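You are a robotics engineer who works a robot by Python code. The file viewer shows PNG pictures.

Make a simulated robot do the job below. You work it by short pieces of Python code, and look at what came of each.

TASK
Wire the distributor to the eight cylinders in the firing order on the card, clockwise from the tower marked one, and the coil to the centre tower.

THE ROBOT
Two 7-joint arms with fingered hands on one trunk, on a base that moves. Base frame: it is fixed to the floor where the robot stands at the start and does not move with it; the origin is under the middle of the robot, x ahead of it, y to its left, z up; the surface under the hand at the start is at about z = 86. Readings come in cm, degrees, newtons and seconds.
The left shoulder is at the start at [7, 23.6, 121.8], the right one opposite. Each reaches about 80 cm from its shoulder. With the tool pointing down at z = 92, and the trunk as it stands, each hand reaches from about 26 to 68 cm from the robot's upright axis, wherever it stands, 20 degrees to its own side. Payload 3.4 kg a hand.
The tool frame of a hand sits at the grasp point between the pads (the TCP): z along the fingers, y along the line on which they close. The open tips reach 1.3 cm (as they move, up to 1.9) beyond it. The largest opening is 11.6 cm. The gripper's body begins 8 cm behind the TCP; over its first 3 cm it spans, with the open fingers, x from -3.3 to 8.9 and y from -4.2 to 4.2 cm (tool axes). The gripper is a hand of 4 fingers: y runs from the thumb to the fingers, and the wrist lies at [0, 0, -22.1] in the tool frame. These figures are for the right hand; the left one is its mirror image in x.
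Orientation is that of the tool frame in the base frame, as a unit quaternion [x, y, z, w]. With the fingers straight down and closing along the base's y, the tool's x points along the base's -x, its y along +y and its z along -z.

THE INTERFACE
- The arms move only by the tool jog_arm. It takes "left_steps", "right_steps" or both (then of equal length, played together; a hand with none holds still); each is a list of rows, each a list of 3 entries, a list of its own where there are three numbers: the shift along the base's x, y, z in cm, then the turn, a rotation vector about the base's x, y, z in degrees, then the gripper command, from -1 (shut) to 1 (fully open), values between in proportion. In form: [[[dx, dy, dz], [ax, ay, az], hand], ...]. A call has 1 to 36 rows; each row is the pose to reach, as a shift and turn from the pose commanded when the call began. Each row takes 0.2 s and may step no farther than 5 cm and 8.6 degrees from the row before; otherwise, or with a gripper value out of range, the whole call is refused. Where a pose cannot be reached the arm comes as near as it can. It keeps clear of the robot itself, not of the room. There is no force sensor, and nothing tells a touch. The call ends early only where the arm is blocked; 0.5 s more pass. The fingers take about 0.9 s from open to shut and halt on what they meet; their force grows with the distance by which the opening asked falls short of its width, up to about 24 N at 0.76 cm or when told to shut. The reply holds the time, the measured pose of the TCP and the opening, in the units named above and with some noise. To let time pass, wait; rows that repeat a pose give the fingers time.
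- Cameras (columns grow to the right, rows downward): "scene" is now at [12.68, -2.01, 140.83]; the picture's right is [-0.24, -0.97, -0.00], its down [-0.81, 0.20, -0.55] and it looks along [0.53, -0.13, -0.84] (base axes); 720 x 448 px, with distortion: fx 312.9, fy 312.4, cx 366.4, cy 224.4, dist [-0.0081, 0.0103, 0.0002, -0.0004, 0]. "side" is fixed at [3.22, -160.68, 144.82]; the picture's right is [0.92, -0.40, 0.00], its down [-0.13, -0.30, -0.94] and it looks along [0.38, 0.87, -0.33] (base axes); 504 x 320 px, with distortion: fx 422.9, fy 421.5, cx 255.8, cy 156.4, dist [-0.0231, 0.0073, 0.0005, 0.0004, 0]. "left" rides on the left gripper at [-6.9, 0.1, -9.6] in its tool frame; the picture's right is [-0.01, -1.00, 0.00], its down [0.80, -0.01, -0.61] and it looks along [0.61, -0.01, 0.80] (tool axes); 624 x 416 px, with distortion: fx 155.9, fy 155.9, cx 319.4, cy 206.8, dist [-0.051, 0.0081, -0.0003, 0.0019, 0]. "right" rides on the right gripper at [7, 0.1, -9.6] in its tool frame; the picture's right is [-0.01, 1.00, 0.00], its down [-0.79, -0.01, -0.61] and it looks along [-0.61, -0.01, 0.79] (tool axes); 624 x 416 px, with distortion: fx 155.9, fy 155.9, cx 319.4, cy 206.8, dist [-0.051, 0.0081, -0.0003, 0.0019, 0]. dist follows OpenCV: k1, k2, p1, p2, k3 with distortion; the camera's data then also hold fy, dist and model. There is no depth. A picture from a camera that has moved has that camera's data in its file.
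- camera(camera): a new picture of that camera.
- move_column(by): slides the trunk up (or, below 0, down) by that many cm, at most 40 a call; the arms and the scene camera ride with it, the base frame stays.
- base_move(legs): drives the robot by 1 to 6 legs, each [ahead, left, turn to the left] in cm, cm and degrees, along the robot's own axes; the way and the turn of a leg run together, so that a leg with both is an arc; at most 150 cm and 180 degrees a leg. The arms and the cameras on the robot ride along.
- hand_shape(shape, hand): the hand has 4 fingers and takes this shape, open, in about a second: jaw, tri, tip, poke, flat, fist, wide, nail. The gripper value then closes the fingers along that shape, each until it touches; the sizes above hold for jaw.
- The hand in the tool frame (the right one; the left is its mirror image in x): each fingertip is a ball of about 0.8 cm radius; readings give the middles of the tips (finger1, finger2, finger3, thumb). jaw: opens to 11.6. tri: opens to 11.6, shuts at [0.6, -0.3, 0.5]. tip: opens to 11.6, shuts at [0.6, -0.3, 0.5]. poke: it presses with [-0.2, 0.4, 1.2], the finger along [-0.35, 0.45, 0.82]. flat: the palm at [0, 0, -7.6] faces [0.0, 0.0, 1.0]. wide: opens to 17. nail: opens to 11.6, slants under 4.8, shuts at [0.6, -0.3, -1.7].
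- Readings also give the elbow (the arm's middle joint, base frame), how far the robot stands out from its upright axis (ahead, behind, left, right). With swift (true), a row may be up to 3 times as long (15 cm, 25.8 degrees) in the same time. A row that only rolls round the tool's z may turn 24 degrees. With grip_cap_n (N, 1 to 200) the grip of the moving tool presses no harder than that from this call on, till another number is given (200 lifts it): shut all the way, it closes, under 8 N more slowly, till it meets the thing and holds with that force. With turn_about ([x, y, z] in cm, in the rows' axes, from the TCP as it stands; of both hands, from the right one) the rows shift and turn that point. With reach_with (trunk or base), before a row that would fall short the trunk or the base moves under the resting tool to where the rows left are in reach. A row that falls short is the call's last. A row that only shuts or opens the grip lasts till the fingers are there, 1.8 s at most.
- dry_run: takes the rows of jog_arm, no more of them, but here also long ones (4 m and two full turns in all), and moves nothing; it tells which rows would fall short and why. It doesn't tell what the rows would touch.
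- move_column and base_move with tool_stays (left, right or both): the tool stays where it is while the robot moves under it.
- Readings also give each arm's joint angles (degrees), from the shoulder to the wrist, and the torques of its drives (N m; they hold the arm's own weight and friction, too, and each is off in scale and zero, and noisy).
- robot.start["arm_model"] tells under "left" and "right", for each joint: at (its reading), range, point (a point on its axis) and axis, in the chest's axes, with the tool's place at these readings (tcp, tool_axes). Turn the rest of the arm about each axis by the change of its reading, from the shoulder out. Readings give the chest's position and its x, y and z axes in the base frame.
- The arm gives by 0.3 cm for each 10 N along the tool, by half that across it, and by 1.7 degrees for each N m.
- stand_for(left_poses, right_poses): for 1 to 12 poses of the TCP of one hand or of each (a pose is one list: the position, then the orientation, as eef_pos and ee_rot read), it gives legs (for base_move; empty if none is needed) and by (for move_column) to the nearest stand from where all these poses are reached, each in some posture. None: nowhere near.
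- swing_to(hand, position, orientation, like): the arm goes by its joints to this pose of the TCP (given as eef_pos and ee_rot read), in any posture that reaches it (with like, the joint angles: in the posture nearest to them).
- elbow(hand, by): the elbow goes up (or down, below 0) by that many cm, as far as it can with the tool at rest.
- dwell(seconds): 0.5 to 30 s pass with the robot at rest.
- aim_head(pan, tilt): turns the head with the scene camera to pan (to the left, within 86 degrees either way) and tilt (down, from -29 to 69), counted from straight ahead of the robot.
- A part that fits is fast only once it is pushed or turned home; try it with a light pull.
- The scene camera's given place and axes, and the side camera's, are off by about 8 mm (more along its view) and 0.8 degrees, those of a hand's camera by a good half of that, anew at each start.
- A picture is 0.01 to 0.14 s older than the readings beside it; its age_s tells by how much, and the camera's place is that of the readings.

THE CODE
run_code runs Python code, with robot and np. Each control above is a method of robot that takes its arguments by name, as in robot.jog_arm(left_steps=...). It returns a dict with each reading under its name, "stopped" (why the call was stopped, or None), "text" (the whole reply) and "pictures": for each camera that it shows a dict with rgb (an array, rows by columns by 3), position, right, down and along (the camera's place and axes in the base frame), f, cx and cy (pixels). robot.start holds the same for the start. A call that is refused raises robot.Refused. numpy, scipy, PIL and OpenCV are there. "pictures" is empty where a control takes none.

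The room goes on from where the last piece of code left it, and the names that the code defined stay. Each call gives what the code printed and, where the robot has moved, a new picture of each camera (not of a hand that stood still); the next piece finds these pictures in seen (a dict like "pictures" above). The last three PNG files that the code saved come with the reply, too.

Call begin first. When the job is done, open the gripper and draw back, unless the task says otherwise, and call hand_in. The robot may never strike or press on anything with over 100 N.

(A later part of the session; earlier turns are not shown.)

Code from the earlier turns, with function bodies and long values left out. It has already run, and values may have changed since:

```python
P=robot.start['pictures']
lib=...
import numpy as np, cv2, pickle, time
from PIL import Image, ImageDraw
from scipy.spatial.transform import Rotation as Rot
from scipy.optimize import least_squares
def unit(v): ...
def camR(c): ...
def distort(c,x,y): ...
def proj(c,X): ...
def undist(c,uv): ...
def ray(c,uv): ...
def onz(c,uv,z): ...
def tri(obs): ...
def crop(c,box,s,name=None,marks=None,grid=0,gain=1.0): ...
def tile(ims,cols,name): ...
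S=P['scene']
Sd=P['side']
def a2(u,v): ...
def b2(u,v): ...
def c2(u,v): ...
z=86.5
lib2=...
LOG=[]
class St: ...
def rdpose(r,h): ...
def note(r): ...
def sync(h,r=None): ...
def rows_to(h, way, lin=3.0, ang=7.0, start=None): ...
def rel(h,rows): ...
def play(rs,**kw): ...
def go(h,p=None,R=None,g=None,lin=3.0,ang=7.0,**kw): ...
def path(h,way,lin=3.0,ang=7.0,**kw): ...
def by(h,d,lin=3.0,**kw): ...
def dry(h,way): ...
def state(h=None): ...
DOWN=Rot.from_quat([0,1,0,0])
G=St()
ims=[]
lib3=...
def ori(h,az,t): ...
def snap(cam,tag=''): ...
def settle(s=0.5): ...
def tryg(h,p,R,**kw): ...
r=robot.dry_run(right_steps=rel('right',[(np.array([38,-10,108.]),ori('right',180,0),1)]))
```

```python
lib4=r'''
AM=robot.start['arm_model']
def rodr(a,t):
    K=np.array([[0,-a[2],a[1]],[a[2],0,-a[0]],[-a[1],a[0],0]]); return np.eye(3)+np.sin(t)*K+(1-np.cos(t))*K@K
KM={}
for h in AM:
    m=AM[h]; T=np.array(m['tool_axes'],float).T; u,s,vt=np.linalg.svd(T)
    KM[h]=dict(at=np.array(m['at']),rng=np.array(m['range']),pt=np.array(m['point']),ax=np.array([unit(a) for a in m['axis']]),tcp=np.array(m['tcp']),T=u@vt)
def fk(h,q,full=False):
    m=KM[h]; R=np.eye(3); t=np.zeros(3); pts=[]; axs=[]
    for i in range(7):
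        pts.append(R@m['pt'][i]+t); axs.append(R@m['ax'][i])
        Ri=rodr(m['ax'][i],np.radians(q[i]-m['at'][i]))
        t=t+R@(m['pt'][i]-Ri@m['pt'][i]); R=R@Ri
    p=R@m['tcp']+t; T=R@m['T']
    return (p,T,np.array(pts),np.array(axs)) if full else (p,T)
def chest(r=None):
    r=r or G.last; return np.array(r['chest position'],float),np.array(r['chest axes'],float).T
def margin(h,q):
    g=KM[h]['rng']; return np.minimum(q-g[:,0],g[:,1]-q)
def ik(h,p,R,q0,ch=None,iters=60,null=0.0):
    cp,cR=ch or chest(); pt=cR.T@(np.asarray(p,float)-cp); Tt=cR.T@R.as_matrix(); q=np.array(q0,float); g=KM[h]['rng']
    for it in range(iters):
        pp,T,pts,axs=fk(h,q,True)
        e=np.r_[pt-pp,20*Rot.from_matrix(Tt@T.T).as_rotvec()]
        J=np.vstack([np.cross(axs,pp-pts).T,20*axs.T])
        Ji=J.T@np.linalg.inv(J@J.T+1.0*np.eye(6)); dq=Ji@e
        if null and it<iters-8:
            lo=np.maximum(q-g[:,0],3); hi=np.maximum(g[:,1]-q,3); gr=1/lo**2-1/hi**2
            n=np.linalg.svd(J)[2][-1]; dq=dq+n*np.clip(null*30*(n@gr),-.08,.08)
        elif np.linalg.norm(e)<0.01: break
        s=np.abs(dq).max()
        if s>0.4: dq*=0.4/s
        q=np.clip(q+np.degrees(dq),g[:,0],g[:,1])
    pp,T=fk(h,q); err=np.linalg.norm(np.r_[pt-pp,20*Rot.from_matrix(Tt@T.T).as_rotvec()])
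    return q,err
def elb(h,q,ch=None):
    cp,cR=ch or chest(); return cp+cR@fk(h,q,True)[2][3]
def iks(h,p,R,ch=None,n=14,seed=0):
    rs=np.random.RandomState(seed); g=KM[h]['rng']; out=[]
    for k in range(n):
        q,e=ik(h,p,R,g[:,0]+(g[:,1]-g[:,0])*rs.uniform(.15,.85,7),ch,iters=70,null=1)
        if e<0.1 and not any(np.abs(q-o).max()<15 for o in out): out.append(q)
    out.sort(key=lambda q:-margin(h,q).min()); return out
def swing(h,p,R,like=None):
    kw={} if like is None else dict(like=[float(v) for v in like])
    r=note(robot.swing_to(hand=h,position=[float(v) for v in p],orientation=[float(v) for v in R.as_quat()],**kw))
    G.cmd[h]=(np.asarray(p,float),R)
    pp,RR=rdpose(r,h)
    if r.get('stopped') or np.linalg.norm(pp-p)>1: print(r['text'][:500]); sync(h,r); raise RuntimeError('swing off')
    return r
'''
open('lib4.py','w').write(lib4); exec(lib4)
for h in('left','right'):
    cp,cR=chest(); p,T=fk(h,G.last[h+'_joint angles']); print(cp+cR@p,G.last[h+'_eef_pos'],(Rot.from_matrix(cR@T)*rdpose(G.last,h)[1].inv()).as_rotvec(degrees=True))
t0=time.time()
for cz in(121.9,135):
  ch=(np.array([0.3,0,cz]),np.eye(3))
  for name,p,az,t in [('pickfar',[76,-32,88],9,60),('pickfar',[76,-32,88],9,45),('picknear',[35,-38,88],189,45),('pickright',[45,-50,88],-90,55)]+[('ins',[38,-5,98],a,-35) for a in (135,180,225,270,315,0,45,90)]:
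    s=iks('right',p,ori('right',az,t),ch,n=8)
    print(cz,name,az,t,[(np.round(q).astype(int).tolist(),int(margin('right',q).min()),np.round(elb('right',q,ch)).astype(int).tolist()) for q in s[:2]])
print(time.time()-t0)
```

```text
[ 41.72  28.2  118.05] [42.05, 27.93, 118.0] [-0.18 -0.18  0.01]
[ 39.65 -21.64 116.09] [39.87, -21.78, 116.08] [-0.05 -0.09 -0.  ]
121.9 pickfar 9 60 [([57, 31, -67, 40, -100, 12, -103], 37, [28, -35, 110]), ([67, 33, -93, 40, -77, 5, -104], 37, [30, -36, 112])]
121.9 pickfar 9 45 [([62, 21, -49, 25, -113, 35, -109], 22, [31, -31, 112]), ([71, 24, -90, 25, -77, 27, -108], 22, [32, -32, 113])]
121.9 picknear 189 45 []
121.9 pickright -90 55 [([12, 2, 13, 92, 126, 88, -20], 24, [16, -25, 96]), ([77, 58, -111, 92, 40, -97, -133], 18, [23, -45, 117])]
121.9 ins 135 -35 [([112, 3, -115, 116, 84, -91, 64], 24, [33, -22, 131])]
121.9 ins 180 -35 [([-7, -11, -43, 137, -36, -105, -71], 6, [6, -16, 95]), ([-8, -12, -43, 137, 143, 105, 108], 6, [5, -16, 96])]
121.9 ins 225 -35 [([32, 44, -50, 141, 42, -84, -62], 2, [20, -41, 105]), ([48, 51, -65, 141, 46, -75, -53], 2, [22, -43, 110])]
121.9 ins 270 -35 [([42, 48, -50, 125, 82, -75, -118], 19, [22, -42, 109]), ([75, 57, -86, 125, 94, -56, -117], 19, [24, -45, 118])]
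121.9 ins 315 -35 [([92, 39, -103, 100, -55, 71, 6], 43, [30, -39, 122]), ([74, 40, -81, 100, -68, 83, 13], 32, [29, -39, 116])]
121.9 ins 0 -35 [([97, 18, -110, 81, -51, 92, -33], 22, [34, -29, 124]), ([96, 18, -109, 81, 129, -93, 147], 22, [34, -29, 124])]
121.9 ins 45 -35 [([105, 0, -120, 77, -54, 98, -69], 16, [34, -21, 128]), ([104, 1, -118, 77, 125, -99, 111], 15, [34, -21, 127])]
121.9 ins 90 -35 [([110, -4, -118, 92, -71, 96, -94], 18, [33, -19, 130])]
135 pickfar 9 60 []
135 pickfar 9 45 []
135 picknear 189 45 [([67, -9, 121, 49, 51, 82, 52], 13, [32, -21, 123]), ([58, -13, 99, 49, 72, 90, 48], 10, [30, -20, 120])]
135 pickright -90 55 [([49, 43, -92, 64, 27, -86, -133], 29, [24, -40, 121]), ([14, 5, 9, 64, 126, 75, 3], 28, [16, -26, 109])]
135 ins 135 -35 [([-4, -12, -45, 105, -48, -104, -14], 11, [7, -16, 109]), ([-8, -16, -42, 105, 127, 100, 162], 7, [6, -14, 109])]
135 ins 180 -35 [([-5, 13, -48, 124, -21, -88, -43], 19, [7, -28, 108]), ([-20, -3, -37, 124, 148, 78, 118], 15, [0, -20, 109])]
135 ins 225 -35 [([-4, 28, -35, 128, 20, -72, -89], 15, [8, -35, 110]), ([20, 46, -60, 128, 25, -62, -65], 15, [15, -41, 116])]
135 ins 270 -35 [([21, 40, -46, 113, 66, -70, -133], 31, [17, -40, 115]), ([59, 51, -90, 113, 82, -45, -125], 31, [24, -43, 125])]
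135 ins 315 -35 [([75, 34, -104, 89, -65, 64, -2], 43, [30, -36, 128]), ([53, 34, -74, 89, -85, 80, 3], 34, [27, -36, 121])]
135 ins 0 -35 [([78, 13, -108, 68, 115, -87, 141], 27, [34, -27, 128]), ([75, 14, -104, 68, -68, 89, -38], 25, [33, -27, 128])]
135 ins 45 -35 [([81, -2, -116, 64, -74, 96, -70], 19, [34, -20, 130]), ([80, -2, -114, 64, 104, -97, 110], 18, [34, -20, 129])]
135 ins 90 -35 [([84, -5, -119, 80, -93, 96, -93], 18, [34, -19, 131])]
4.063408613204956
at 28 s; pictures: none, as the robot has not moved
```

```python
def safe(h,way,lin=3.0,ang=7.0,**kw):
    rows=rows_to(h,way,lin,ang)
    w=[]; p,R=G.cmd[h]
    for x in way:
        p=p if x[0] is None else np.asarray(x[0],float); R=R if x[1] is None else x[1]; w.append((p,R,G.grip[h]))
    t=dry(h,w)
    if not t.startswith('every row'):
        print('NOT REACHABLE:',t.split('\n')[0]); return None
    return play({h:rows},**kw)
CAL=[]
for p,az,t in [([38,-15,110],215,-10),([40,-5,106],240,-20),([40,5,106],270,-20),([38,-8,104],270,-30),([38,-22,103],270,-25),([46,-16,104],300,-20),([40,-3,105],330,-20),([40,-5,105],0,-20),([36,4,104],330,-10),([36,-18,103],330,0),([42,-16,104],0,0),([42,0,106],0,10),([44,-4,108],270,10),([38,-4,105],240,5),([34,-4,112],300,0)]:
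    r=safe('right',[(p,ori('right',az,t),1)])
    if r is None: continue
    settle(); c=snap('right','cal'); CAL.append(c); print(c['id'],G.last['right_joint angles'],np.array(G.last['right_eef_pos'])-p,(rdpose(G.last,'right')[1]*G.cmd['right'][1].inv()).as_rotvec(degrees=True))
tile([Image.fromarray(c['rgb']).resize((416,277)) for c in CAL],4,'a.png')
for c in CAL[:5]:
    p,R=rdpose(c['rd'],'right'); print(R.inv().apply(c['position']-p),(R.inv().as_matrix()@camR(c)).round(4).tolist())
```

```text
6 [-26.5, 134.7, 44.6, 129.5, -58.3, 63.5, 117.6] [-0.13  0.2   0.07] [ 0.05  0.15 -0.05]
7 [-47.5, 142.4, 57.4, 125.5, -70.3, 50.0, 106.5] [-0.16  0.16  0.05] [ 0.05 -0.07  0.1 ]
NOT REACHABLE: right hand would fall short: row 1 (row 1: joint 1, 2 at its end (1 is at the shoulder); short by 4.9 cm and 15.0 degrees; another posture of the arm reaches the last pose; with reach_with the robot looks for a place from which the rows are in reach)
8 [-52.2, 127.1, 52.5, 126.9, -58.3, 46.6, 55.5] [-0.13  0.17 -0.02] [-0.    0.16  0.04]
9 [-39.1, 102.6, 38.4, 125.7, -63.3, 66.8, 37.8] [-0.2   0.08 -0.01] [-0.17 -0.05  0.24]
10 [-57.3, 136.4, 52.4, 97.7, -47.5, 70.7, 7.0] [-0.15  0.03  0.02] [ 0.16 -0.01  0.03]
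NOT REACHABLE: right hand would fall short: row 1 (row 1: joint 1, 2 at its end (1 is at the shoulder); short by 4.7 cm and 10.0 degrees; another posture of the arm reaches the last pose; with reach_with the robot looks for a place from which the rows are in reach)
NOT REACHABLE: right hand would fall short: row 1 (row 1: joint 1, 2 at its end (1 is at the shoulder); short by 5.7 cm and 27.0 degrees; another posture of the arm reaches the last pose; with reach_with the robot looks for a place from which the rows are in reach)
NOT REACHABLE: right hand would fall short: row 1 (row 1: joint 1, 2 at its end (1 is at the shoulder); short by 11.2 cm and 16.0 degrees; another posture of the arm reaches the last pose; with reach_with the robot looks for a place from which the rows are in reach)
11 [-42.3, 129.7, 47.4, 131.1, -69.5, 70.2, 5.9] [-0.16 -0.06  0.16] [-0.03 -0.11  0.2 ]
12 [-49.9, 138.3, 53.3, 115.8, -66.1, 71.9, -29.5] [-0.31  0.23  0.04] [-0.    0.23  0.11]
NOT REACHABLE: right hand would fall short: row 1 (row 1: joint 1, 2 at its end (1 is at the shoulder); short by 7.8 cm and 4.0 degrees; another posture of the arm reaches the last pose; with reach_with the robot looks for a place from which the rows are in reach)
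NOT REACHABLE: right hand would fall short: row 1 (row 1: joint 1, 2 at its end (1 is at the shoulder); short by 6.8 cm and 47.0 degrees; another posture of the arm reaches the last pose; with reach_with the robot looks for a place from which the rows are in reach)
NOT REACHABLE: right hand would fall short: row 1 (row 1: joint 1, 2 at its end (1 is at the shoulder); short by 5.3 cm and 49.0 degrees; another posture of the arm reaches the last pose; with reach_with the robot looks for a place from which the rows are in reach)
NOT REACHABLE: right hand would fall short: row 1 (row 1: joint 1, 2 at its end (1 is at the shoulder); short by 3.2 cm and 12.0 degrees; another posture of the arm reaches the last pose; with reach_with the robot looks for a place from which the rows are in reach)
[ 7.03  0.05 -9.74] [[-0.0072, -0.7958, -0.6055], [1.0, -0.0057, -0.0044], [0.0, -0.6055, 0.7959]]
[ 6.99  0.02 -9.65] [[-0.0086, -0.7958, -0.6055], [1.0, -0.0074, -0.0044], [-0.001, -0.6055, 0.7958]]
[ 6.9  -0.1  -9.79] [[-0.0105, -0.7955, -0.6058], [0.9999, -0.0079, -0.007], [0.0008, -0.6058, 0.7956]]
[ 7.06 -0.07 -9.66] [[-0.0099, -0.7934, -0.6087], [1.0, -0.0082, -0.0056], [-0.0006, -0.6087, 0.7934]]
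[ 6.83 -0.05 -9.76] [[-0.0106, -0.796, -0.6052], [0.9999, -0.0079, -0.0071], [0.0009, -0.6052, 0.7961]]
at 44 s; pictures: scene, right, side, a.png
```

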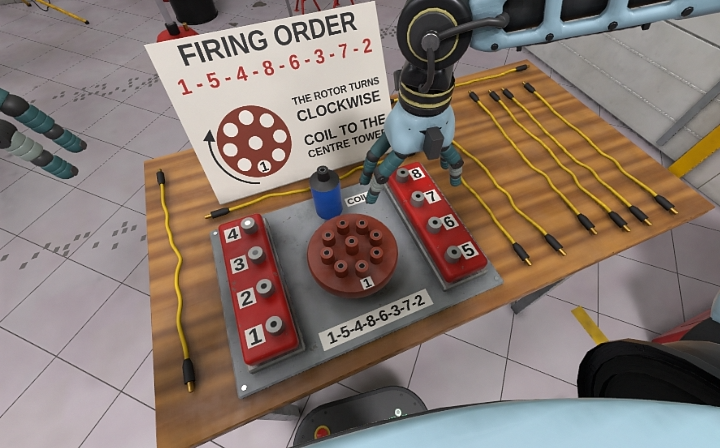

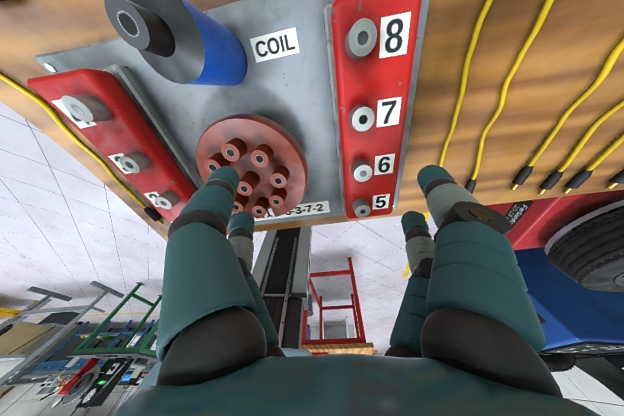

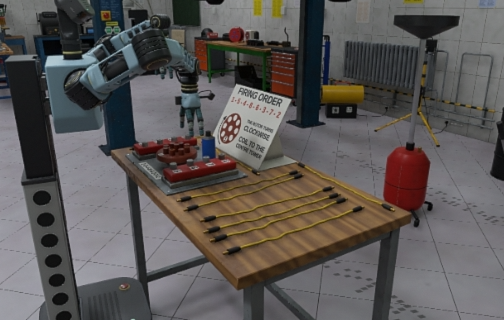

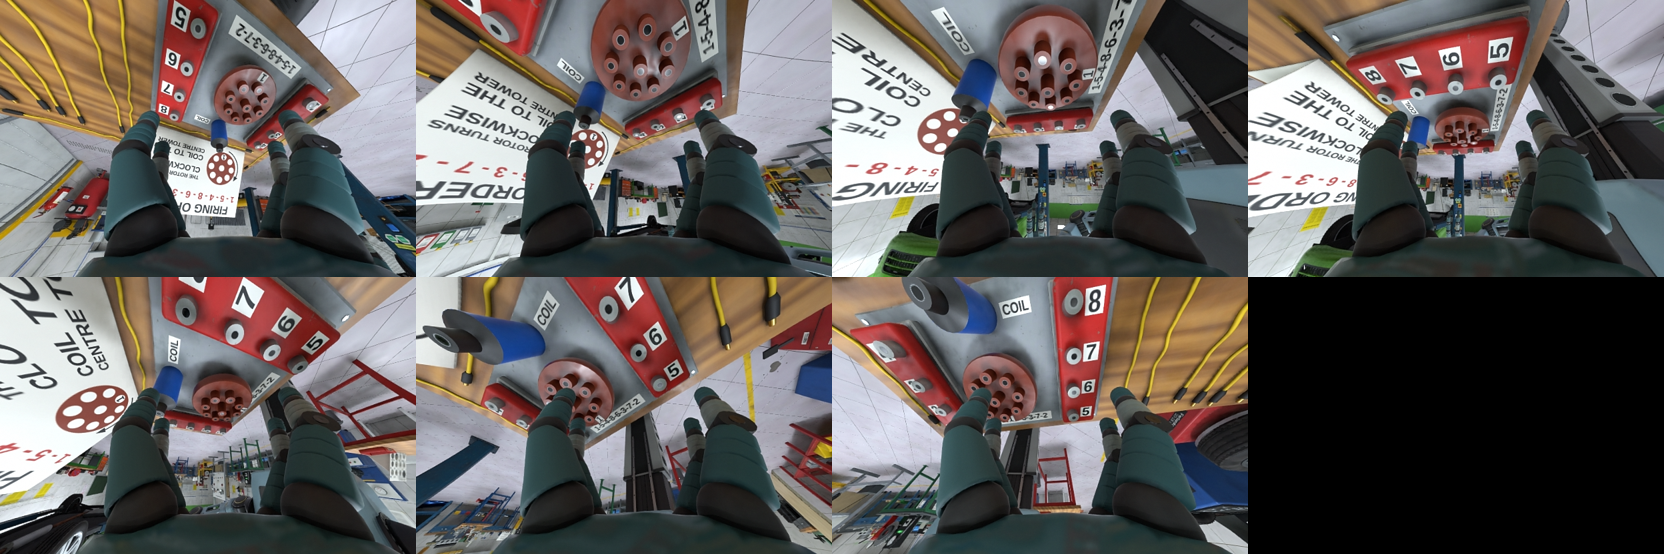

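```python
for i in range(4):
    r=settle(); c=snap('right'); print(r['right_eef_pos'],r['right_ee_rot'],c['position'],np.round(c['along'],4).tolist(),r['right_joint angles'],r['right_joint torques'])
safe('right',[([40,-25,114],ori('right',330,-10),1)])
s=iks('right',[40,-25,114],ori('right',330,-10)); print(np.array(s))
r=swing('right',[40,-25,114],ori('right',330,-10),like=[90,45,-95,110,-60,85,10]); state('right')
```

```text
[41.68, -15.78, 104.05] [1.0, 0.001, -0.002, 0.0] [ 48.78 -15.85 113.76] [-0.6094, 0.0042, -0.7929] [-49.8, 138.2, 53.3, 115.8, -66.1, 71.9, -29.5] [9.93, 1.56, 5.73, -1.95, -0.04, -0.03, -0.06]
[41.68, -15.78, 104.05] [1.0, 0.001, -0.002, 0.0] [ 48.78 -15.85 113.76] [-0.6094, 0.0042, -0.7929] [-49.8, 138.2, 53.3, 115.8, -66.1, 71.9, -29.5] [9.97, 1.51, 5.73, -1.93, -0.04, -0.03, -0.06]
[41.68, -15.78, 104.05] [1.0, 0.001, -0.002, 0.0] [ 48.78 -15.85 113.76] [-0.6094, 0.0041, -0.7929] [-49.9, 138.3, 53.3, 115.8, -66.1, 71.9, -29.5] [10.01, 1.43, 5.7, -1.94, -0.04, -0.03, -0.07]
[41.68, -15.78, 104.05] [1.0, 0.001, -0.002, 0.0] [ 48.78 -15.85 113.76] [-0.6094, 0.0042, -0.7929] [-49.8, 138.3, 53.3, 115.8, -66.1, 71.9, -29.5] [9.97, 1.38, 5.71, -1.92, -0.04, -0.03, -0.06]
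[[ -29.79  127.63   41.63  106.98  -48.43   89.44  -22.02]
 [ 130.75   60.3  -113.43  107.    -58.13   99.17  -14.76]
 [ 141.62   56.99 -126.99  107.    126.49  -94.22  161.87]]
right p [ 39.96 -25.13 114.08] dcmd [-0.04 -0.13  0.08] dang [ 0.06  0.08 -0.14] open 11.54 jaw J [105.9, 62.1, -83.3, 107.4, -65.8, 109.1, -8.8] elb [21.71, -46.55, 126.38]
t 52.2 base [0.12, -0.13, 0.2] chest [0.36, -0.02, 121.73]
at 52 s; pictures: scene, right, side
```

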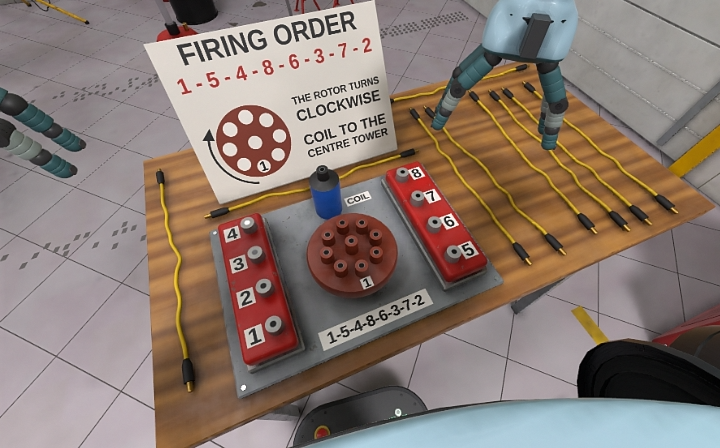

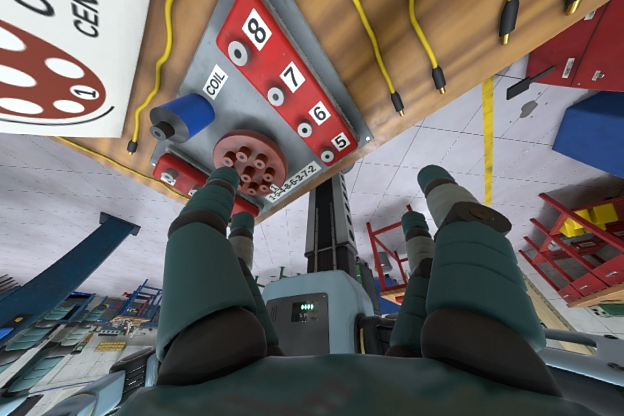

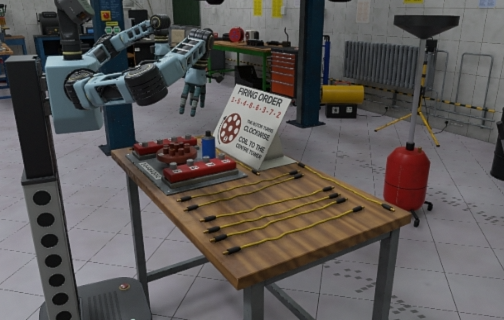

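```python
n0=len(CAL)
for p,az,t in [([40,-3,106],330,-20),([40,-5,106],0,-20),([40,6,106],0,-10),([36,4,105],330,-10),([36,-18,104],330,-5),([38,-8,106],0,0),([42,0,106],20,0),([42,-14,105],40,-10),([40,-6,106],60,-10),([40,-6,106],320,10),([44,-4,108],280,10),([40,10,104],290,-15),([34,8,103],290,-25),([44,10,106],290,-5),([38,-2,104],285,-15),([40,-16,102],285,-20),([34,-4,112],300,0)]:
    r=safe('right',[(p,ori('right',az,t),1)])
    if r is None: continue
    settle(); c=snap('right','cal'); CAL.append(c); pp,R=rdpose(G.last,'right')
    print(c['id'],G.last['right_joint angles'],pp-p,R.inv().apply(c['position']-pp),G.cmd['right'][1].inv().apply(c['position']-p),G.last['chest position'])
tile([Image.fromarray(c['rgb']).resize((416,277)) for c in CAL[n0:]],4,'a.png')
```

```text
17 [95.7, 28.1, -88.3, 96.3, -65.1, 90.5, 9.3] [-0.09  0.08  0.1 ] [ 7.14 -0.01 -9.69] [ 6.96 -0.   -9.76] [0.4, 0.06, 121.99]
18 [94.8, 23.7, -87.5, 90.9, -66.6, 101.6, -20.0] [-0.06 -0.05  0.01] [ 7.22 -0.05 -9.81] [ 7.21  0.   -9.76] [0.4, 0.07, 121.99]
19 [98.3, 4.7, -88.5, 81.6, -72.3, 95.6, -12.1] [ 0.02  0.02 -0.09] [ 7.01  0.06 -9.78] [ 7.1  -0.01 -9.65] [0.36, 0.14, 121.74]
20 [99.7, 15.3, -90.9, 100.8, -71.7, 85.7, 25.2] [-0.02 -0.01 -0.13] [ 7.05  0.06 -9.71] [ 7.03  0.06 -9.6 ] [0.42, 0.11, 121.87]
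21 [101.2, 59.8, -93.3, 127.1, -76.9, 91.0, 7.5] [-0.03  0.1   0.11] [ 7.06  0.03 -9.63] [ 6.97 -0.03 -9.73] [0.29, 0.04, 121.92]
22 [101.3, 36.3, -89.6, 117.3, -78.9, 92.1, -8.8] [0.17 0.09 0.01] [ 6.91  0.09 -9.76] [ 7.08 -0.04 -9.77] [0.28, 0.15, 121.88]
23 [100.8, 17.9, -90.0, 97.4, -79.5, 92.0, -30.3] [ 0.01  0.18 -0.04] [ 7.07  0.15 -9.71] [ 7.16 -0.01 -9.66] [0.37, 0.19, 121.65]
24 [99.4, 38.1, -91.7, 104.8, -77.4, 100.9, -62.8] [-0.02  0.12  0.04] [ 7.08  0.14 -9.67] [ 7.12  0.01 -9.72] [0.3, 0.09, 121.75]
25 [99.6, 23.6, -89.3, 102.1, -77.4, 101.9, -70.8] [0.02 0.04 0.  ] [ 6.92  0.14 -9.6 ] [ 6.96  0.15 -9.61] [0.31, 0.15, 121.75]
26 [106.2, 27.4, -94.9, 113.9, -83.9, 92.4, 35.5] [ 0.01 -0.07  0.09] [ 7.01  0.01 -9.58] [ 7.1   0.03 -9.64] [0.36, 0.21, 122.07]
27 [107.2, 17.1, -95.4, 93.6, -77.7, 97.9, 65.3] [ 0.07  0.09 -0.11] [ 7.02 -0.   -9.79] [ 6.91 -0.13 -9.71] [0.38, 0.23, 122.07]
28 [95.0, 8.8, -89.2, 90.3, -77.9, 78.4, 60.8] [ 0.01  0.09 -0.01] [ 6.97 -0.02 -9.68] [ 6.87 -0.08 -9.67] [0.38, 0.26, 122.07]
29 [92.6, 21.9, -89.3, 110.9, -78.0, 67.5, 67.3] [-0.15 -0.01  0.05] [ 6.93 -0.04 -9.58] [ 6.85  0.11 -9.62] [0.25, 0.15, 121.41]
30 [101.6, -0.4, -91.7, 74.9, -75.7, 87.2, 55.2] [ 0.03 -0.04 -0.02] [ 6.94  0.12 -9.7 ] [ 7.    0.11 -9.68] [0.38, 0.25, 121.51]
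31 [97.3, 34.8, -90.2, 114.3, -76.5, 77.7, 63.8] [ 0.11  0.09 -0.04] [ 7.04  0.08 -9.68] [ 6.98 -0.06 -9.64] [0.32, 0.04, 121.4]
32 [91.1, 63.1, -89.5, 118.1, -73.3, 78.3, 38.5] [-0.09 -0.22 -0.08] [ 6.93 -0.01 -9.67] [ 7.16  0.1  -9.64] [0.24, 0.01, 122.02]
33 [109.3, 28.9, -84.9, 116.8, -68.5, 94.8, 59.7] [-0.14 -0.14  0.09] [ 6.95 -0.27 -9.53] [ 7.02 -0.02 -9.61] [0.3, 0.14, 121.98]
at 91 s; pictures: scene, right, side, a.png
```

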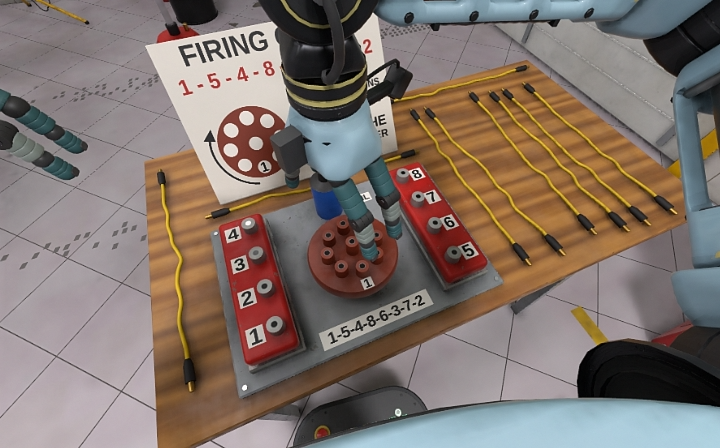

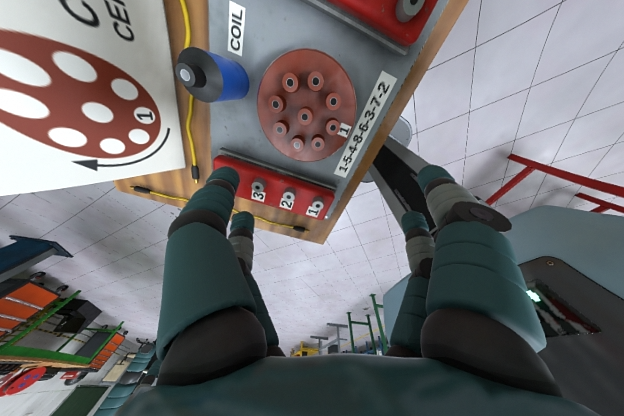

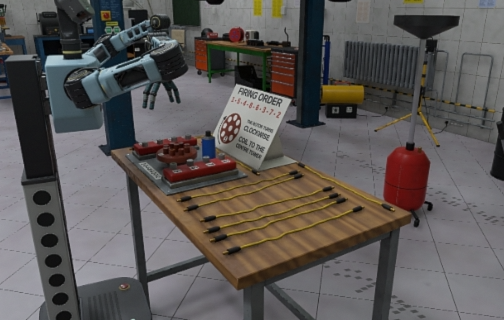

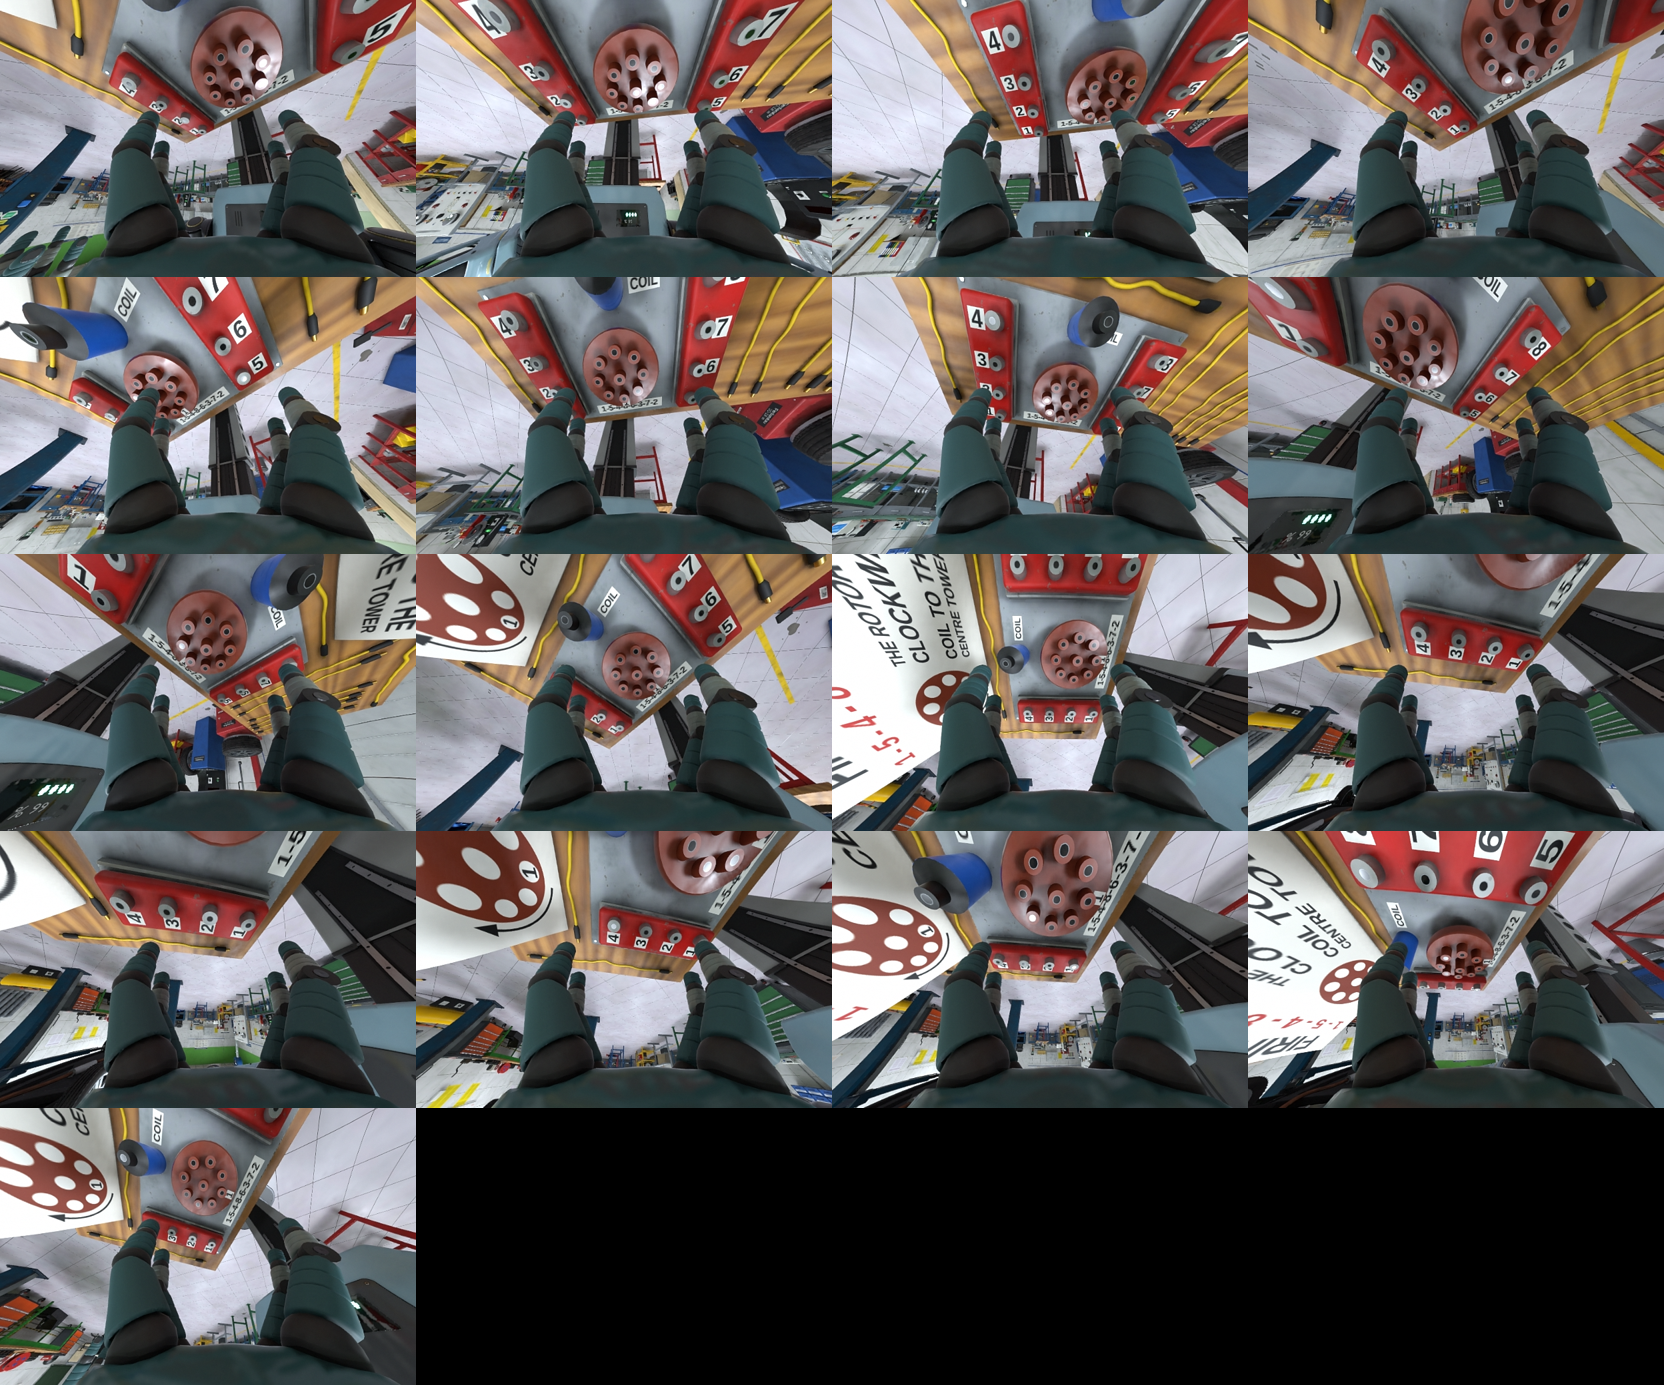

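```python
lib5=r'''
def rectify(c,X,half=1.6,res=0.05,ex=(0,-1,0),ey=(-1,0,0),img=None):
    # top view: image right=-y, image down=-x
    hx,hy=(half,half) if np.isscalar(half) else half
    gx=np.arange(-hx,hx+1e-6,res); gy=np.arange(-hy,hy+1e-6,res)
    Pp=np.asarray(X,float)+gx[None,:,None]*np.array(ex,float)+gy[:,None,None]*np.array(ey,float)
    pc=(Pp-np.asarray(c['position']))@camR(c)
    uv=proj(c,Pp).astype(np.float32)
    bad=(pc[...,2]<=0.1)|(np.hypot(pc[...,0],pc[...,1])>3.2*pc[...,2])
    uv[bad]=-100
    return cv2.remap(c['rgb'] if img is None else img,uv[...,0],uv[...,1],cv2.INTER_CUBIC,borderValue=0)
'''
open('lib5.py','w').write(lib5); exec(lib5)
px={'c1':(569,777),'c2':(531,626),'c3':(497,490),'c4':(466,371),'c5':(1293,487),'c6':(1215,369),'c7':(1149,264),'c8':(1087,169),'coil':(766,160),'T0':(880,444),
'T1':(922,543),'T2':(838,543),'T3':(781,491),'T4':(786,420),'T5':(845,372),'T6':(923,372),'T7':(979,418),'T8':(981,489)}
zz={k:(93.7 if k[0]=='c' else 95) for k in px}; zz['coil']=99; zz['T0']=95.8
H={k:onz(S,a2(*v),zz[k]) for k,v in px.items()}
for k in H: print(k,H[k])
ims=[]
for c in [CAL[i] for i in (1,2,8,12,16,17,21,23)]:
    im=Image.fromarray(rectify(c,H['T0']*[1,1,0]+[0,0,95],8,0.04)); d=ImageDraw.Draw(im)
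    for k in H:
        if k[0]=='T':
            X=(8-(H[k][1]-H['T0'][1]))/.04; Y=(8-(H[k][0]-H['T0'][0]))/.04; d.ellipse([X-2,Y-2,X+2,Y+2],fill=(0,255,0))
    ims.append(im)
tile(ims,4,'a.png')
```

```text
c1 [28.69  8.64 93.7 ]
c2 [35.08  9.65 93.7 ]
c3 [41.65 10.68 93.7 ]
c4 [48.17 11.76 93.7 ]
c5 [ 33.72 -22.26  93.7 ]
c6 [ 40.21 -21.15  93.7 ]
c7 [ 46.66 -20.2   93.7 ]
c8 [ 53.21 -19.13  93.7 ]
coil [52.62 -3.31 99.  ]
T0 [38.76 -5.46 95.8 ]
T1 [34.31 -6.2  95.  ]
T2 [35.12 -2.91 95.  ]
T3 [38.   -1.08 95.  ]
T4 [41.35 -1.86 95.  ]
T5 [43.17 -4.79 95.  ]
T6 [42.35 -8.11 95.  ]
T7 [39.48 -9.91 95.  ]
T8 [36.13 -9.12 95.  ]
at 91 s; pictures: a.png
```

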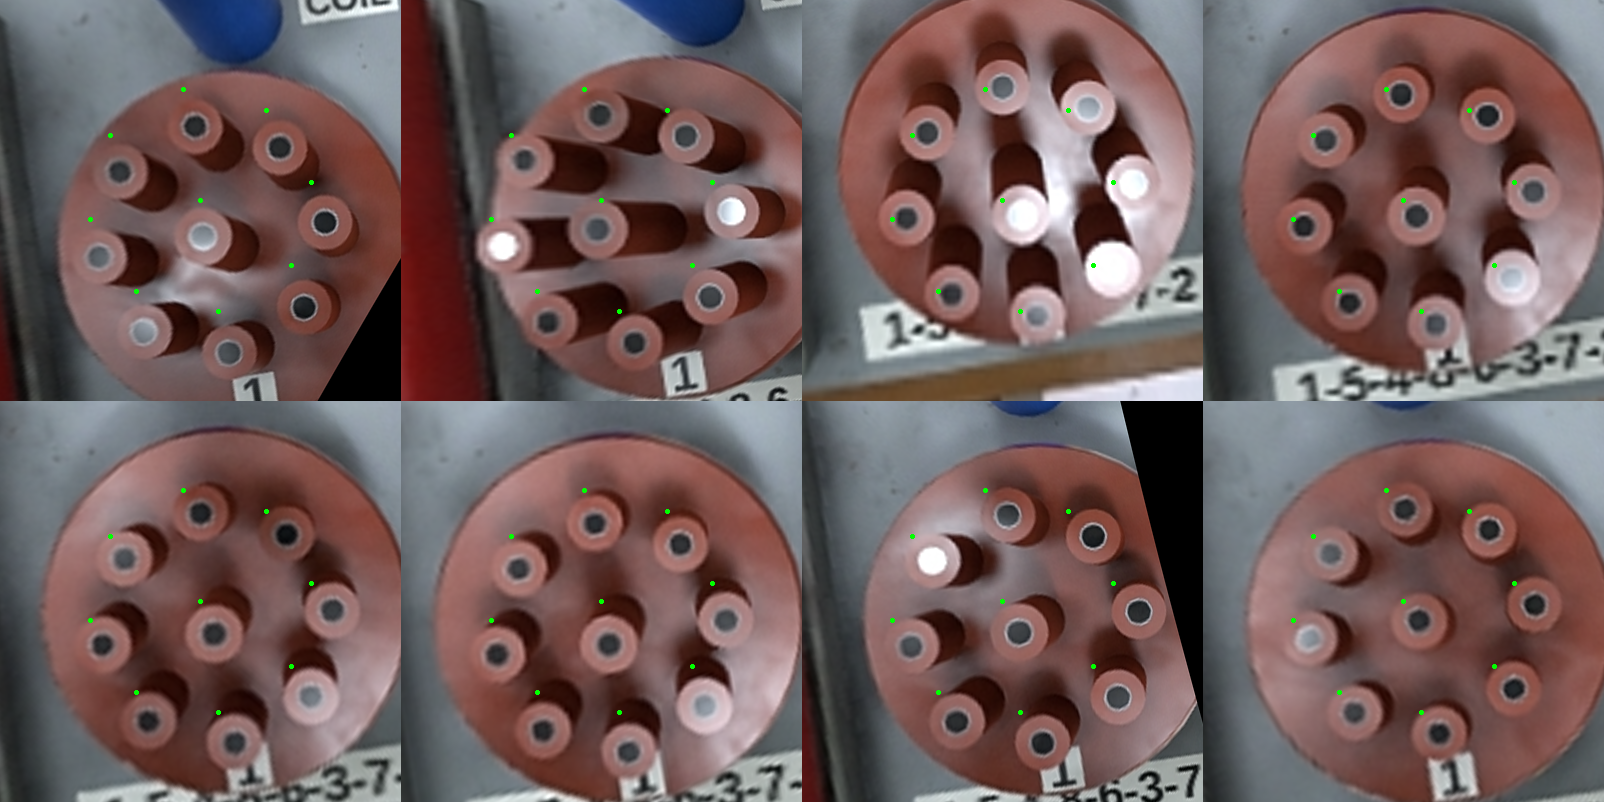

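```python
lib6=r'''
def radial_center(c,X,radii,search=0.5,res=0.04):
    rmax=max(radii); half=search+rmax+3*res
    half=np.ceil(half/res)*res
    im=rectify(c,X,half,res)
    if (im.max(2)==0).mean()>0.02: return None
    im=cv2.GaussianBlur(im.astype(np.float32),(0,0),1.0)
    gx=cv2.Sobel(im,cv2.CV_32F,1,0)/8; gy=cv2.Sobel(im,cv2.CV_32F,0,1)/8
    n=int(rmax/res)+2; yy,xx=np.mgrid[-n:n+1,-n:n+1].astype(np.float32); rr=np.hypot(xx,yy)+1e-6
    sc=0; en=0; g2=(gx**2+gy**2).sum(2)
    for r in radii:
        w=np.exp(-.5*((rr-r/res)/0.8)**2); w/=w.sum()
        m=cv2.filter2D(gx,-1,w*xx/rr)+cv2.filter2D(gy,-1,w*yy/rr)
        sc=sc+(m**2).sum(2); en=en+cv2.filter2D(g2,-1,w)
    N=im.shape[0]//2; s=int(search/res); sub=sc[N-s:N+s+1,N-s:N+s+1]
    i,j=np.unravel_index(sub.argmax(),sub.shape)
    if i in(0,2*s) or j in(0,2*s): return None
    di=.5*(sub[i-1,j]-sub[i+1,j])/(sub[i-1,j]-2*sub[i,j]+sub[i+1,j]); dj=.5*(sub[i,j-1]-sub[i,j+1])/(sub[i,j-1]-2*sub[i,j]+sub[i,j+1])
    Y=np.asarray(X,float)+np.array([-(i+di-s)*res,-(j+dj-s)*res,0])
    return proj(c,Y),float(sub[i,j]/en[N-s+i,N-s+j]),float(sub[i,j]),Y
RAD=np.arange(0.28,0.6,0.04)
def corr(c,m):
    # m: 6 mount params in camera axes (cm, rad)
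    R=camR(c); d=dict(c); d['position']=np.asarray(c['position'],float)+R@m[:3]; R2=R@Rot.from_rotvec(m[3:]).as_matrix()
    d['right'],d['down'],d['along']=R2.T; return d
def detect(c,H,search=0.5,qmin=0.62,keys=None):
    out={}
    for k in (keys or H):
        d=H[k]-c['position']; dist=np.linalg.norm(d); el=-d[2]/dist
        if el<0.42: continue
        pc=d@camR(c)
        if pc[2]<0.35*dist: continue
        uv=proj(c,H[k]); hh,ww=c['rgb'].shape[:2]
        if not(6<uv[0]<ww-6 and 6<uv[1]<hh-6): continue
        r=radial_center(c,H[k],RAD,search)
        if r is not None and r[1]>qmin and r[2]>12: out[k]=r
    return out
'''
open('lib6.py','w').write(lib6); exec(lib6)
for k in H: H[k]=H[k]+[-0.9,-0.5,0]
OBS=[]
for i,c in enumerate(CAL):
    o=detect(c,H,1.1,0.7)
    for k in o: OBS.append((i,k,o[k][0]))
print(len(OBS))
keys=list(H)
def ba(OBS,H,m0,free=False,cams=None,w0=None):
    cams=cams or CAL
    ci=np.array([o[0] for o in OBS]); ki=np.array([keys.index(o[1]) for o in OBS]); uv=np.array([o[2] for o in OBS])
    P0=np.array([c['position'] for c in cams],float); R0=np.array([camR(c) for c in cams]); c0=cams[0]; nk=len(keys); H0=np.array([H[k] for k in keys])
    def f(x):
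        m=x[:6]; X=x[6:6+3*nk].reshape(-1,3)
        Pp=P0+R0@m[:3]; R=R0@Rot.from_rotvec(m[3:]).as_matrix(); ex=[]
        if free:
            e=x[6+3*nk:].reshape(-1,6); Pp=Pp+e[:,:3]; R=Rot.from_rotvec(e[:,3:]).as_matrix()@R; ex=[(e[:,:3]/0.08*0.25).ravel(),(e[:,3:]/0.002*0.25).ravel()]
        p=np.einsum('ni,nij->nj',X[ki]-Pp[ci],R[ci]); a,b=distort(c0,p[:,0]/p[:,2],p[:,1]/p[:,2])
        return np.concatenate([(np.stack([c0['f']*a+c0['cx'],c0['fy']*b+c0['cy']],1)-uv).ravel(),(X-H0).ravel()*0.01]+ex)
    x0=np.r_[m0,H0.ravel(),np.zeros(6*len(cams) if free else 0)]
    s=least_squares(f,x0,loss='soft_l1',f_scale=0.5,x_scale='jac',max_nfev=60)
    res=s.fun[:2*len(OBS)].reshape(-1,2)
    return s.x[:6],{k:s.x[6+3*i:9+3*i] for i,k in enumerate(keys)},res,(s.x[6+3*nk:].reshape(-1,6) if free else None)
m,H,res,_=ba(OBS,H,np.zeros(6)); print(m[:3],np.degrees(m[3:]),np.median(np.hypot(*res.T)))
for it in range(2):
    OBS=[]
    for i,c in enumerate(CAL):
        o=detect(corr(c,m),H,0.45,0.66)
        for k in o: OBS.append((i,k,o[k][0]))
    m,H,res,_=ba(OBS,H,m); print(len(OBS),m[:3],np.degrees(m[3:]),np.percentile(np.hypot(*res.T),[50,90,99]))
m,H,res,E=ba(OBS,H,m,True); print(len(OBS),m[:3],np.degrees(m[3:]),np.percentile(np.hypot(*res.T),[50,90,99]))
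print(E[:,:3].std(0),np.degrees(E[:,3:].std(0)))
for k in H: print(k,H[k],sum(o[1]==k for o in OBS))
```

```text
217
[-0.58 -0.3   1.38] [ 0.   -0.02 -0.21] 0.523455379563801
278 [-0.54 -0.26  1.37] [ 0.06 -0.12 -0.26] [0.53 1.01 2.08]
280 [-0.55 -0.27  1.38] [ 0.07 -0.09 -0.25] [0.54 1.14 2.04]
280 [-0.53 -0.09  1.28] [ 0.21 -0.11 -0.22] [0.09 0.19 0.64]
[0.05 0.04 0.05] [0.04 0.04 0.06]
c1 [28.36  8.37 93.96] 16
c2 [34.69  9.33 93.99] 14
c3 [40.98 10.29 93.98] 18
c4 [47.28 11.27 93.96] 15
c5 [ 32.99 -21.85  93.93] 14
c6 [ 39.31 -20.87  93.94] 14
c7 [ 45.62 -19.89  93.94] 15
c8 [ 51.95 -18.91  93.94] 8
coil [51.78 -3.47 98.93] 7
T0 [38.17 -5.57 95.74] 16
T1 [33.83 -6.24 94.95] 21
T2 [34.63 -2.98 94.95] 19
T3 [37.5  -1.23 94.94] 16
T4 [40.77 -2.03 94.95] 17
T5 [42.51 -4.91 94.94] 19
T6 [41.71 -8.17 94.94] 18
T7 [38.84 -9.92 94.94] 17
T8 [35.57 -9.12 94.94] 16
at 91 s; pictures: none, as the robot has not moved
```

```python
MOUNT={'right':m.copy()}; H0={k:v.copy() for k,v in H.items()}
safe('right',[([42,-42,112],ori('right',330,0),1)])
SC=[]
for pan,tilt in [(-13.7,56.8),(-35,50),(10,50),(0,68),(-20,40),(-10,62)]:
    note(robot.aim_head(pan=pan,tilt=tilt)); settle(); SC.append(snap('scene','cal'))
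LC=[]
for p,az,t in [([40,12,107],0,-10),([40,2,106],30,-20),([40,-2,106],0,-15),([38,4,106],0,0),([40,-6,106],20,0),([40,2,106],-30,-5),([40,0,106],-55,-10),([40,2,106],40,10),([42,0,107],80,5),([38,-4,105],85,-15),([40,8,104],90,-20),([40,-12,106],80,-10),([36,2,112],60,0)]:
    r=safe('left',[(p,ori('left',az,t),1)])
    if r is None: continue
    settle(); c=snap('left','cal'); LC.append(c)
safe('left',[([42,30,114],ori('left',20,0),1)]); state()
def fitmount(cams,m0,search0=1.2,qmin=0.6):
    m=np.array(m0,float)
    for it,search in enumerate([search0,0.6,0.4]):
        O=[]
        for c in cams:
            o=detect(corr(c,m),H,search,qmin); O+=[(c,k,o[k][0]) for k in o]
        f=lambda m: np.concatenate([proj(corr(c,m),H[k])-uv for c,k,uv in O])
        s=least_squares(f,m,loss='cauchy',f_scale=0.7,x_scale='jac'); m=s.x
        print(len(O),m[:3],np.degrees(m[3:]),np.percentile(np.hypot(*s.fun.reshape(-1,2).T),[50,90]))
    return m
MOUNT['scene']=fitmount(SC,np.zeros(6),1.5)
MOUNT['left']=fitmount(LC,np.zeros(6),1.3)
```

```text
left p [ 42.2   30.12 113.98] dcmd [ 0.2   0.12 -0.02] dang [ 0.07  0.25 -0.08] open 11.63 jaw J [109.6, 68.0, -86.7, 108.8, -75.5, 107.8, -26.8] elb [18.91, 48.05, 126.16]
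right p [ 42.24 -41.96 111.93] dcmd [ 0.24  0.04 -0.07] dang [ 0.17  0.19 -0.13] open 11.54 jaw J [104.3, 79.8, -84.2, 100.7, -83.4, 109.0, -37.7] elb [14.28, -50.12, 123.93]
t 137.9 base [0.12, -0.13, 0.2] chest [0.27, -0.21, 121.87]
98 [0.16 0.06 0.57] [-0.49  0.01  0.43] [0.2  0.41]
102 [0.15 0.05 0.57] [-0.51  0.02  0.43] [0.21 0.41]
105 [0.16 0.05 0.57] [-0.51  0.01  0.43] [0.21 0.43]
146 [-0.06  0.08 -0.33] [-0.29 -0.12 -0.29] [0.6  2.34]
157 [-0.07  0.13 -0.33] [-0.19 -0.12 -0.26] [0.53 1.17]
179 [-0.07  0.15 -0.32] [-0.15 -0.11 -0.26] [0.52 1.13]
at 138 s; pictures: scene, right, left, side
```

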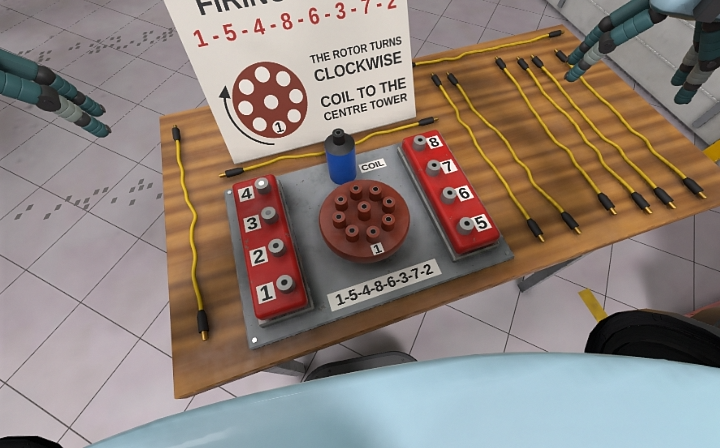

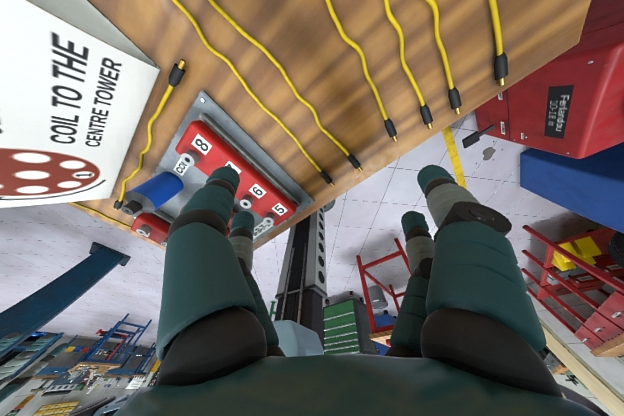

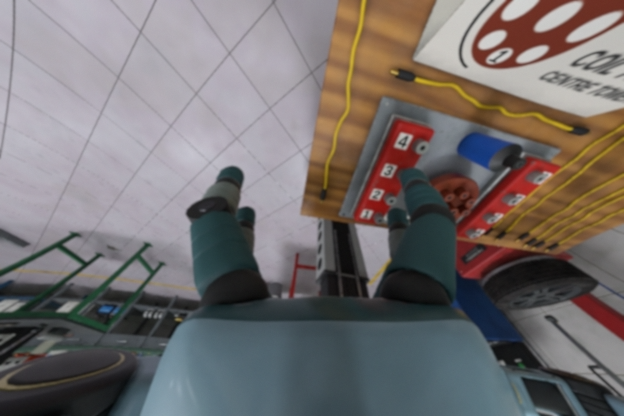

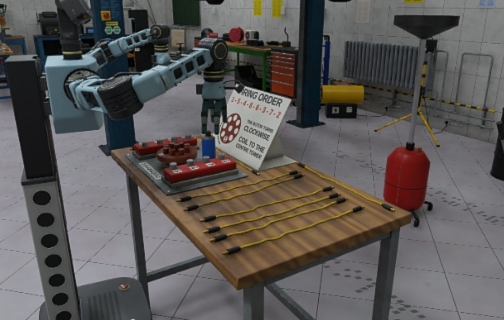

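```python
lib7=r'''
def shot(cam,tag=''):
    c=snap(cam,tag); return corr(c,MOUNT[cam]) if cam in MOUNT else c
def cseen(cam):
    c=dict(seen[cam]); c['cam']=cam; return corr(c,MOUNT[cam]) if cam in MOUNT else c
def topview(c,ctr,half,res,name=None,step=10,marks=None):
    hx,hy=(half,half) if np.isscalar(half) else half
    im=Image.fromarray(rectify(c,ctr,(hx,hy),res)); d=ImageDraw.Draw(im)
    if step:
        for y in np.arange(np.ceil((ctr[1]-hx)/step)*step,ctr[1]+hx,step):
            for x in np.arange(np.ceil((ctr[0]-hy)/step)*step,ctr[0]+hy,step):
                X=(hx-(y-ctr[1]))/res; Y=(hy-(x-ctr[0]))/res; d.line([X-2,Y,X+2,Y],fill=(0,255,255)); d.line([X,Y-2,X,Y+2],fill=(0,255,255))
            d.text((X+2,2),'%g'%y,fill=(0,255,255))
        for x in np.arange(np.ceil((ctr[0]-hy)/step)*step,ctr[0]+hy,step):
            d.text((2,(hy-(x-ctr[0]))/res-5),'%g'%x,fill=(0,255,255))
    if marks is not None:
        for mk in marks:
            X=(hx-(mk[1]-ctr[1]))/res; Y=(hy-(mk[0]-ctr[0]))/res; d.ellipse([X-2,Y-2,X+2,Y+2],fill=(0,255,0))
    if name: im.save(name)
    return im
def save():
    pickle.dump(dict(H=H,H0=H0,MOUNT=MOUNT),open('state.pkl','wb'))
'''
open('lib7.py','w').write(lib7); exec(lib7); save()
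topview(corr(SC[0],MOUNT['scene']),np.array([57,-24,86.5]),(65,45),0.1,'a.png')
CL=[]
for p,az,t in [([40,-41,95],9,25),([36,-42,93],-40,20),([36,-42,94],-80,10)]:
    r=safe('right',[(p,ori('right',az,t),1)])
    if r is None: continue
    settle(); CL.append(shot('right'))
tile([topview(c,np.array([34,-41.5,86.7]),(6,6),0.025,step=1) for c in CL],3,'b.png')
tile([Image.fromarray(c['rgb']) for c in CL],3,'c.png')
```

```text
at 145 s; pictures: scene, right, side, a.png, b.png, c.png
```

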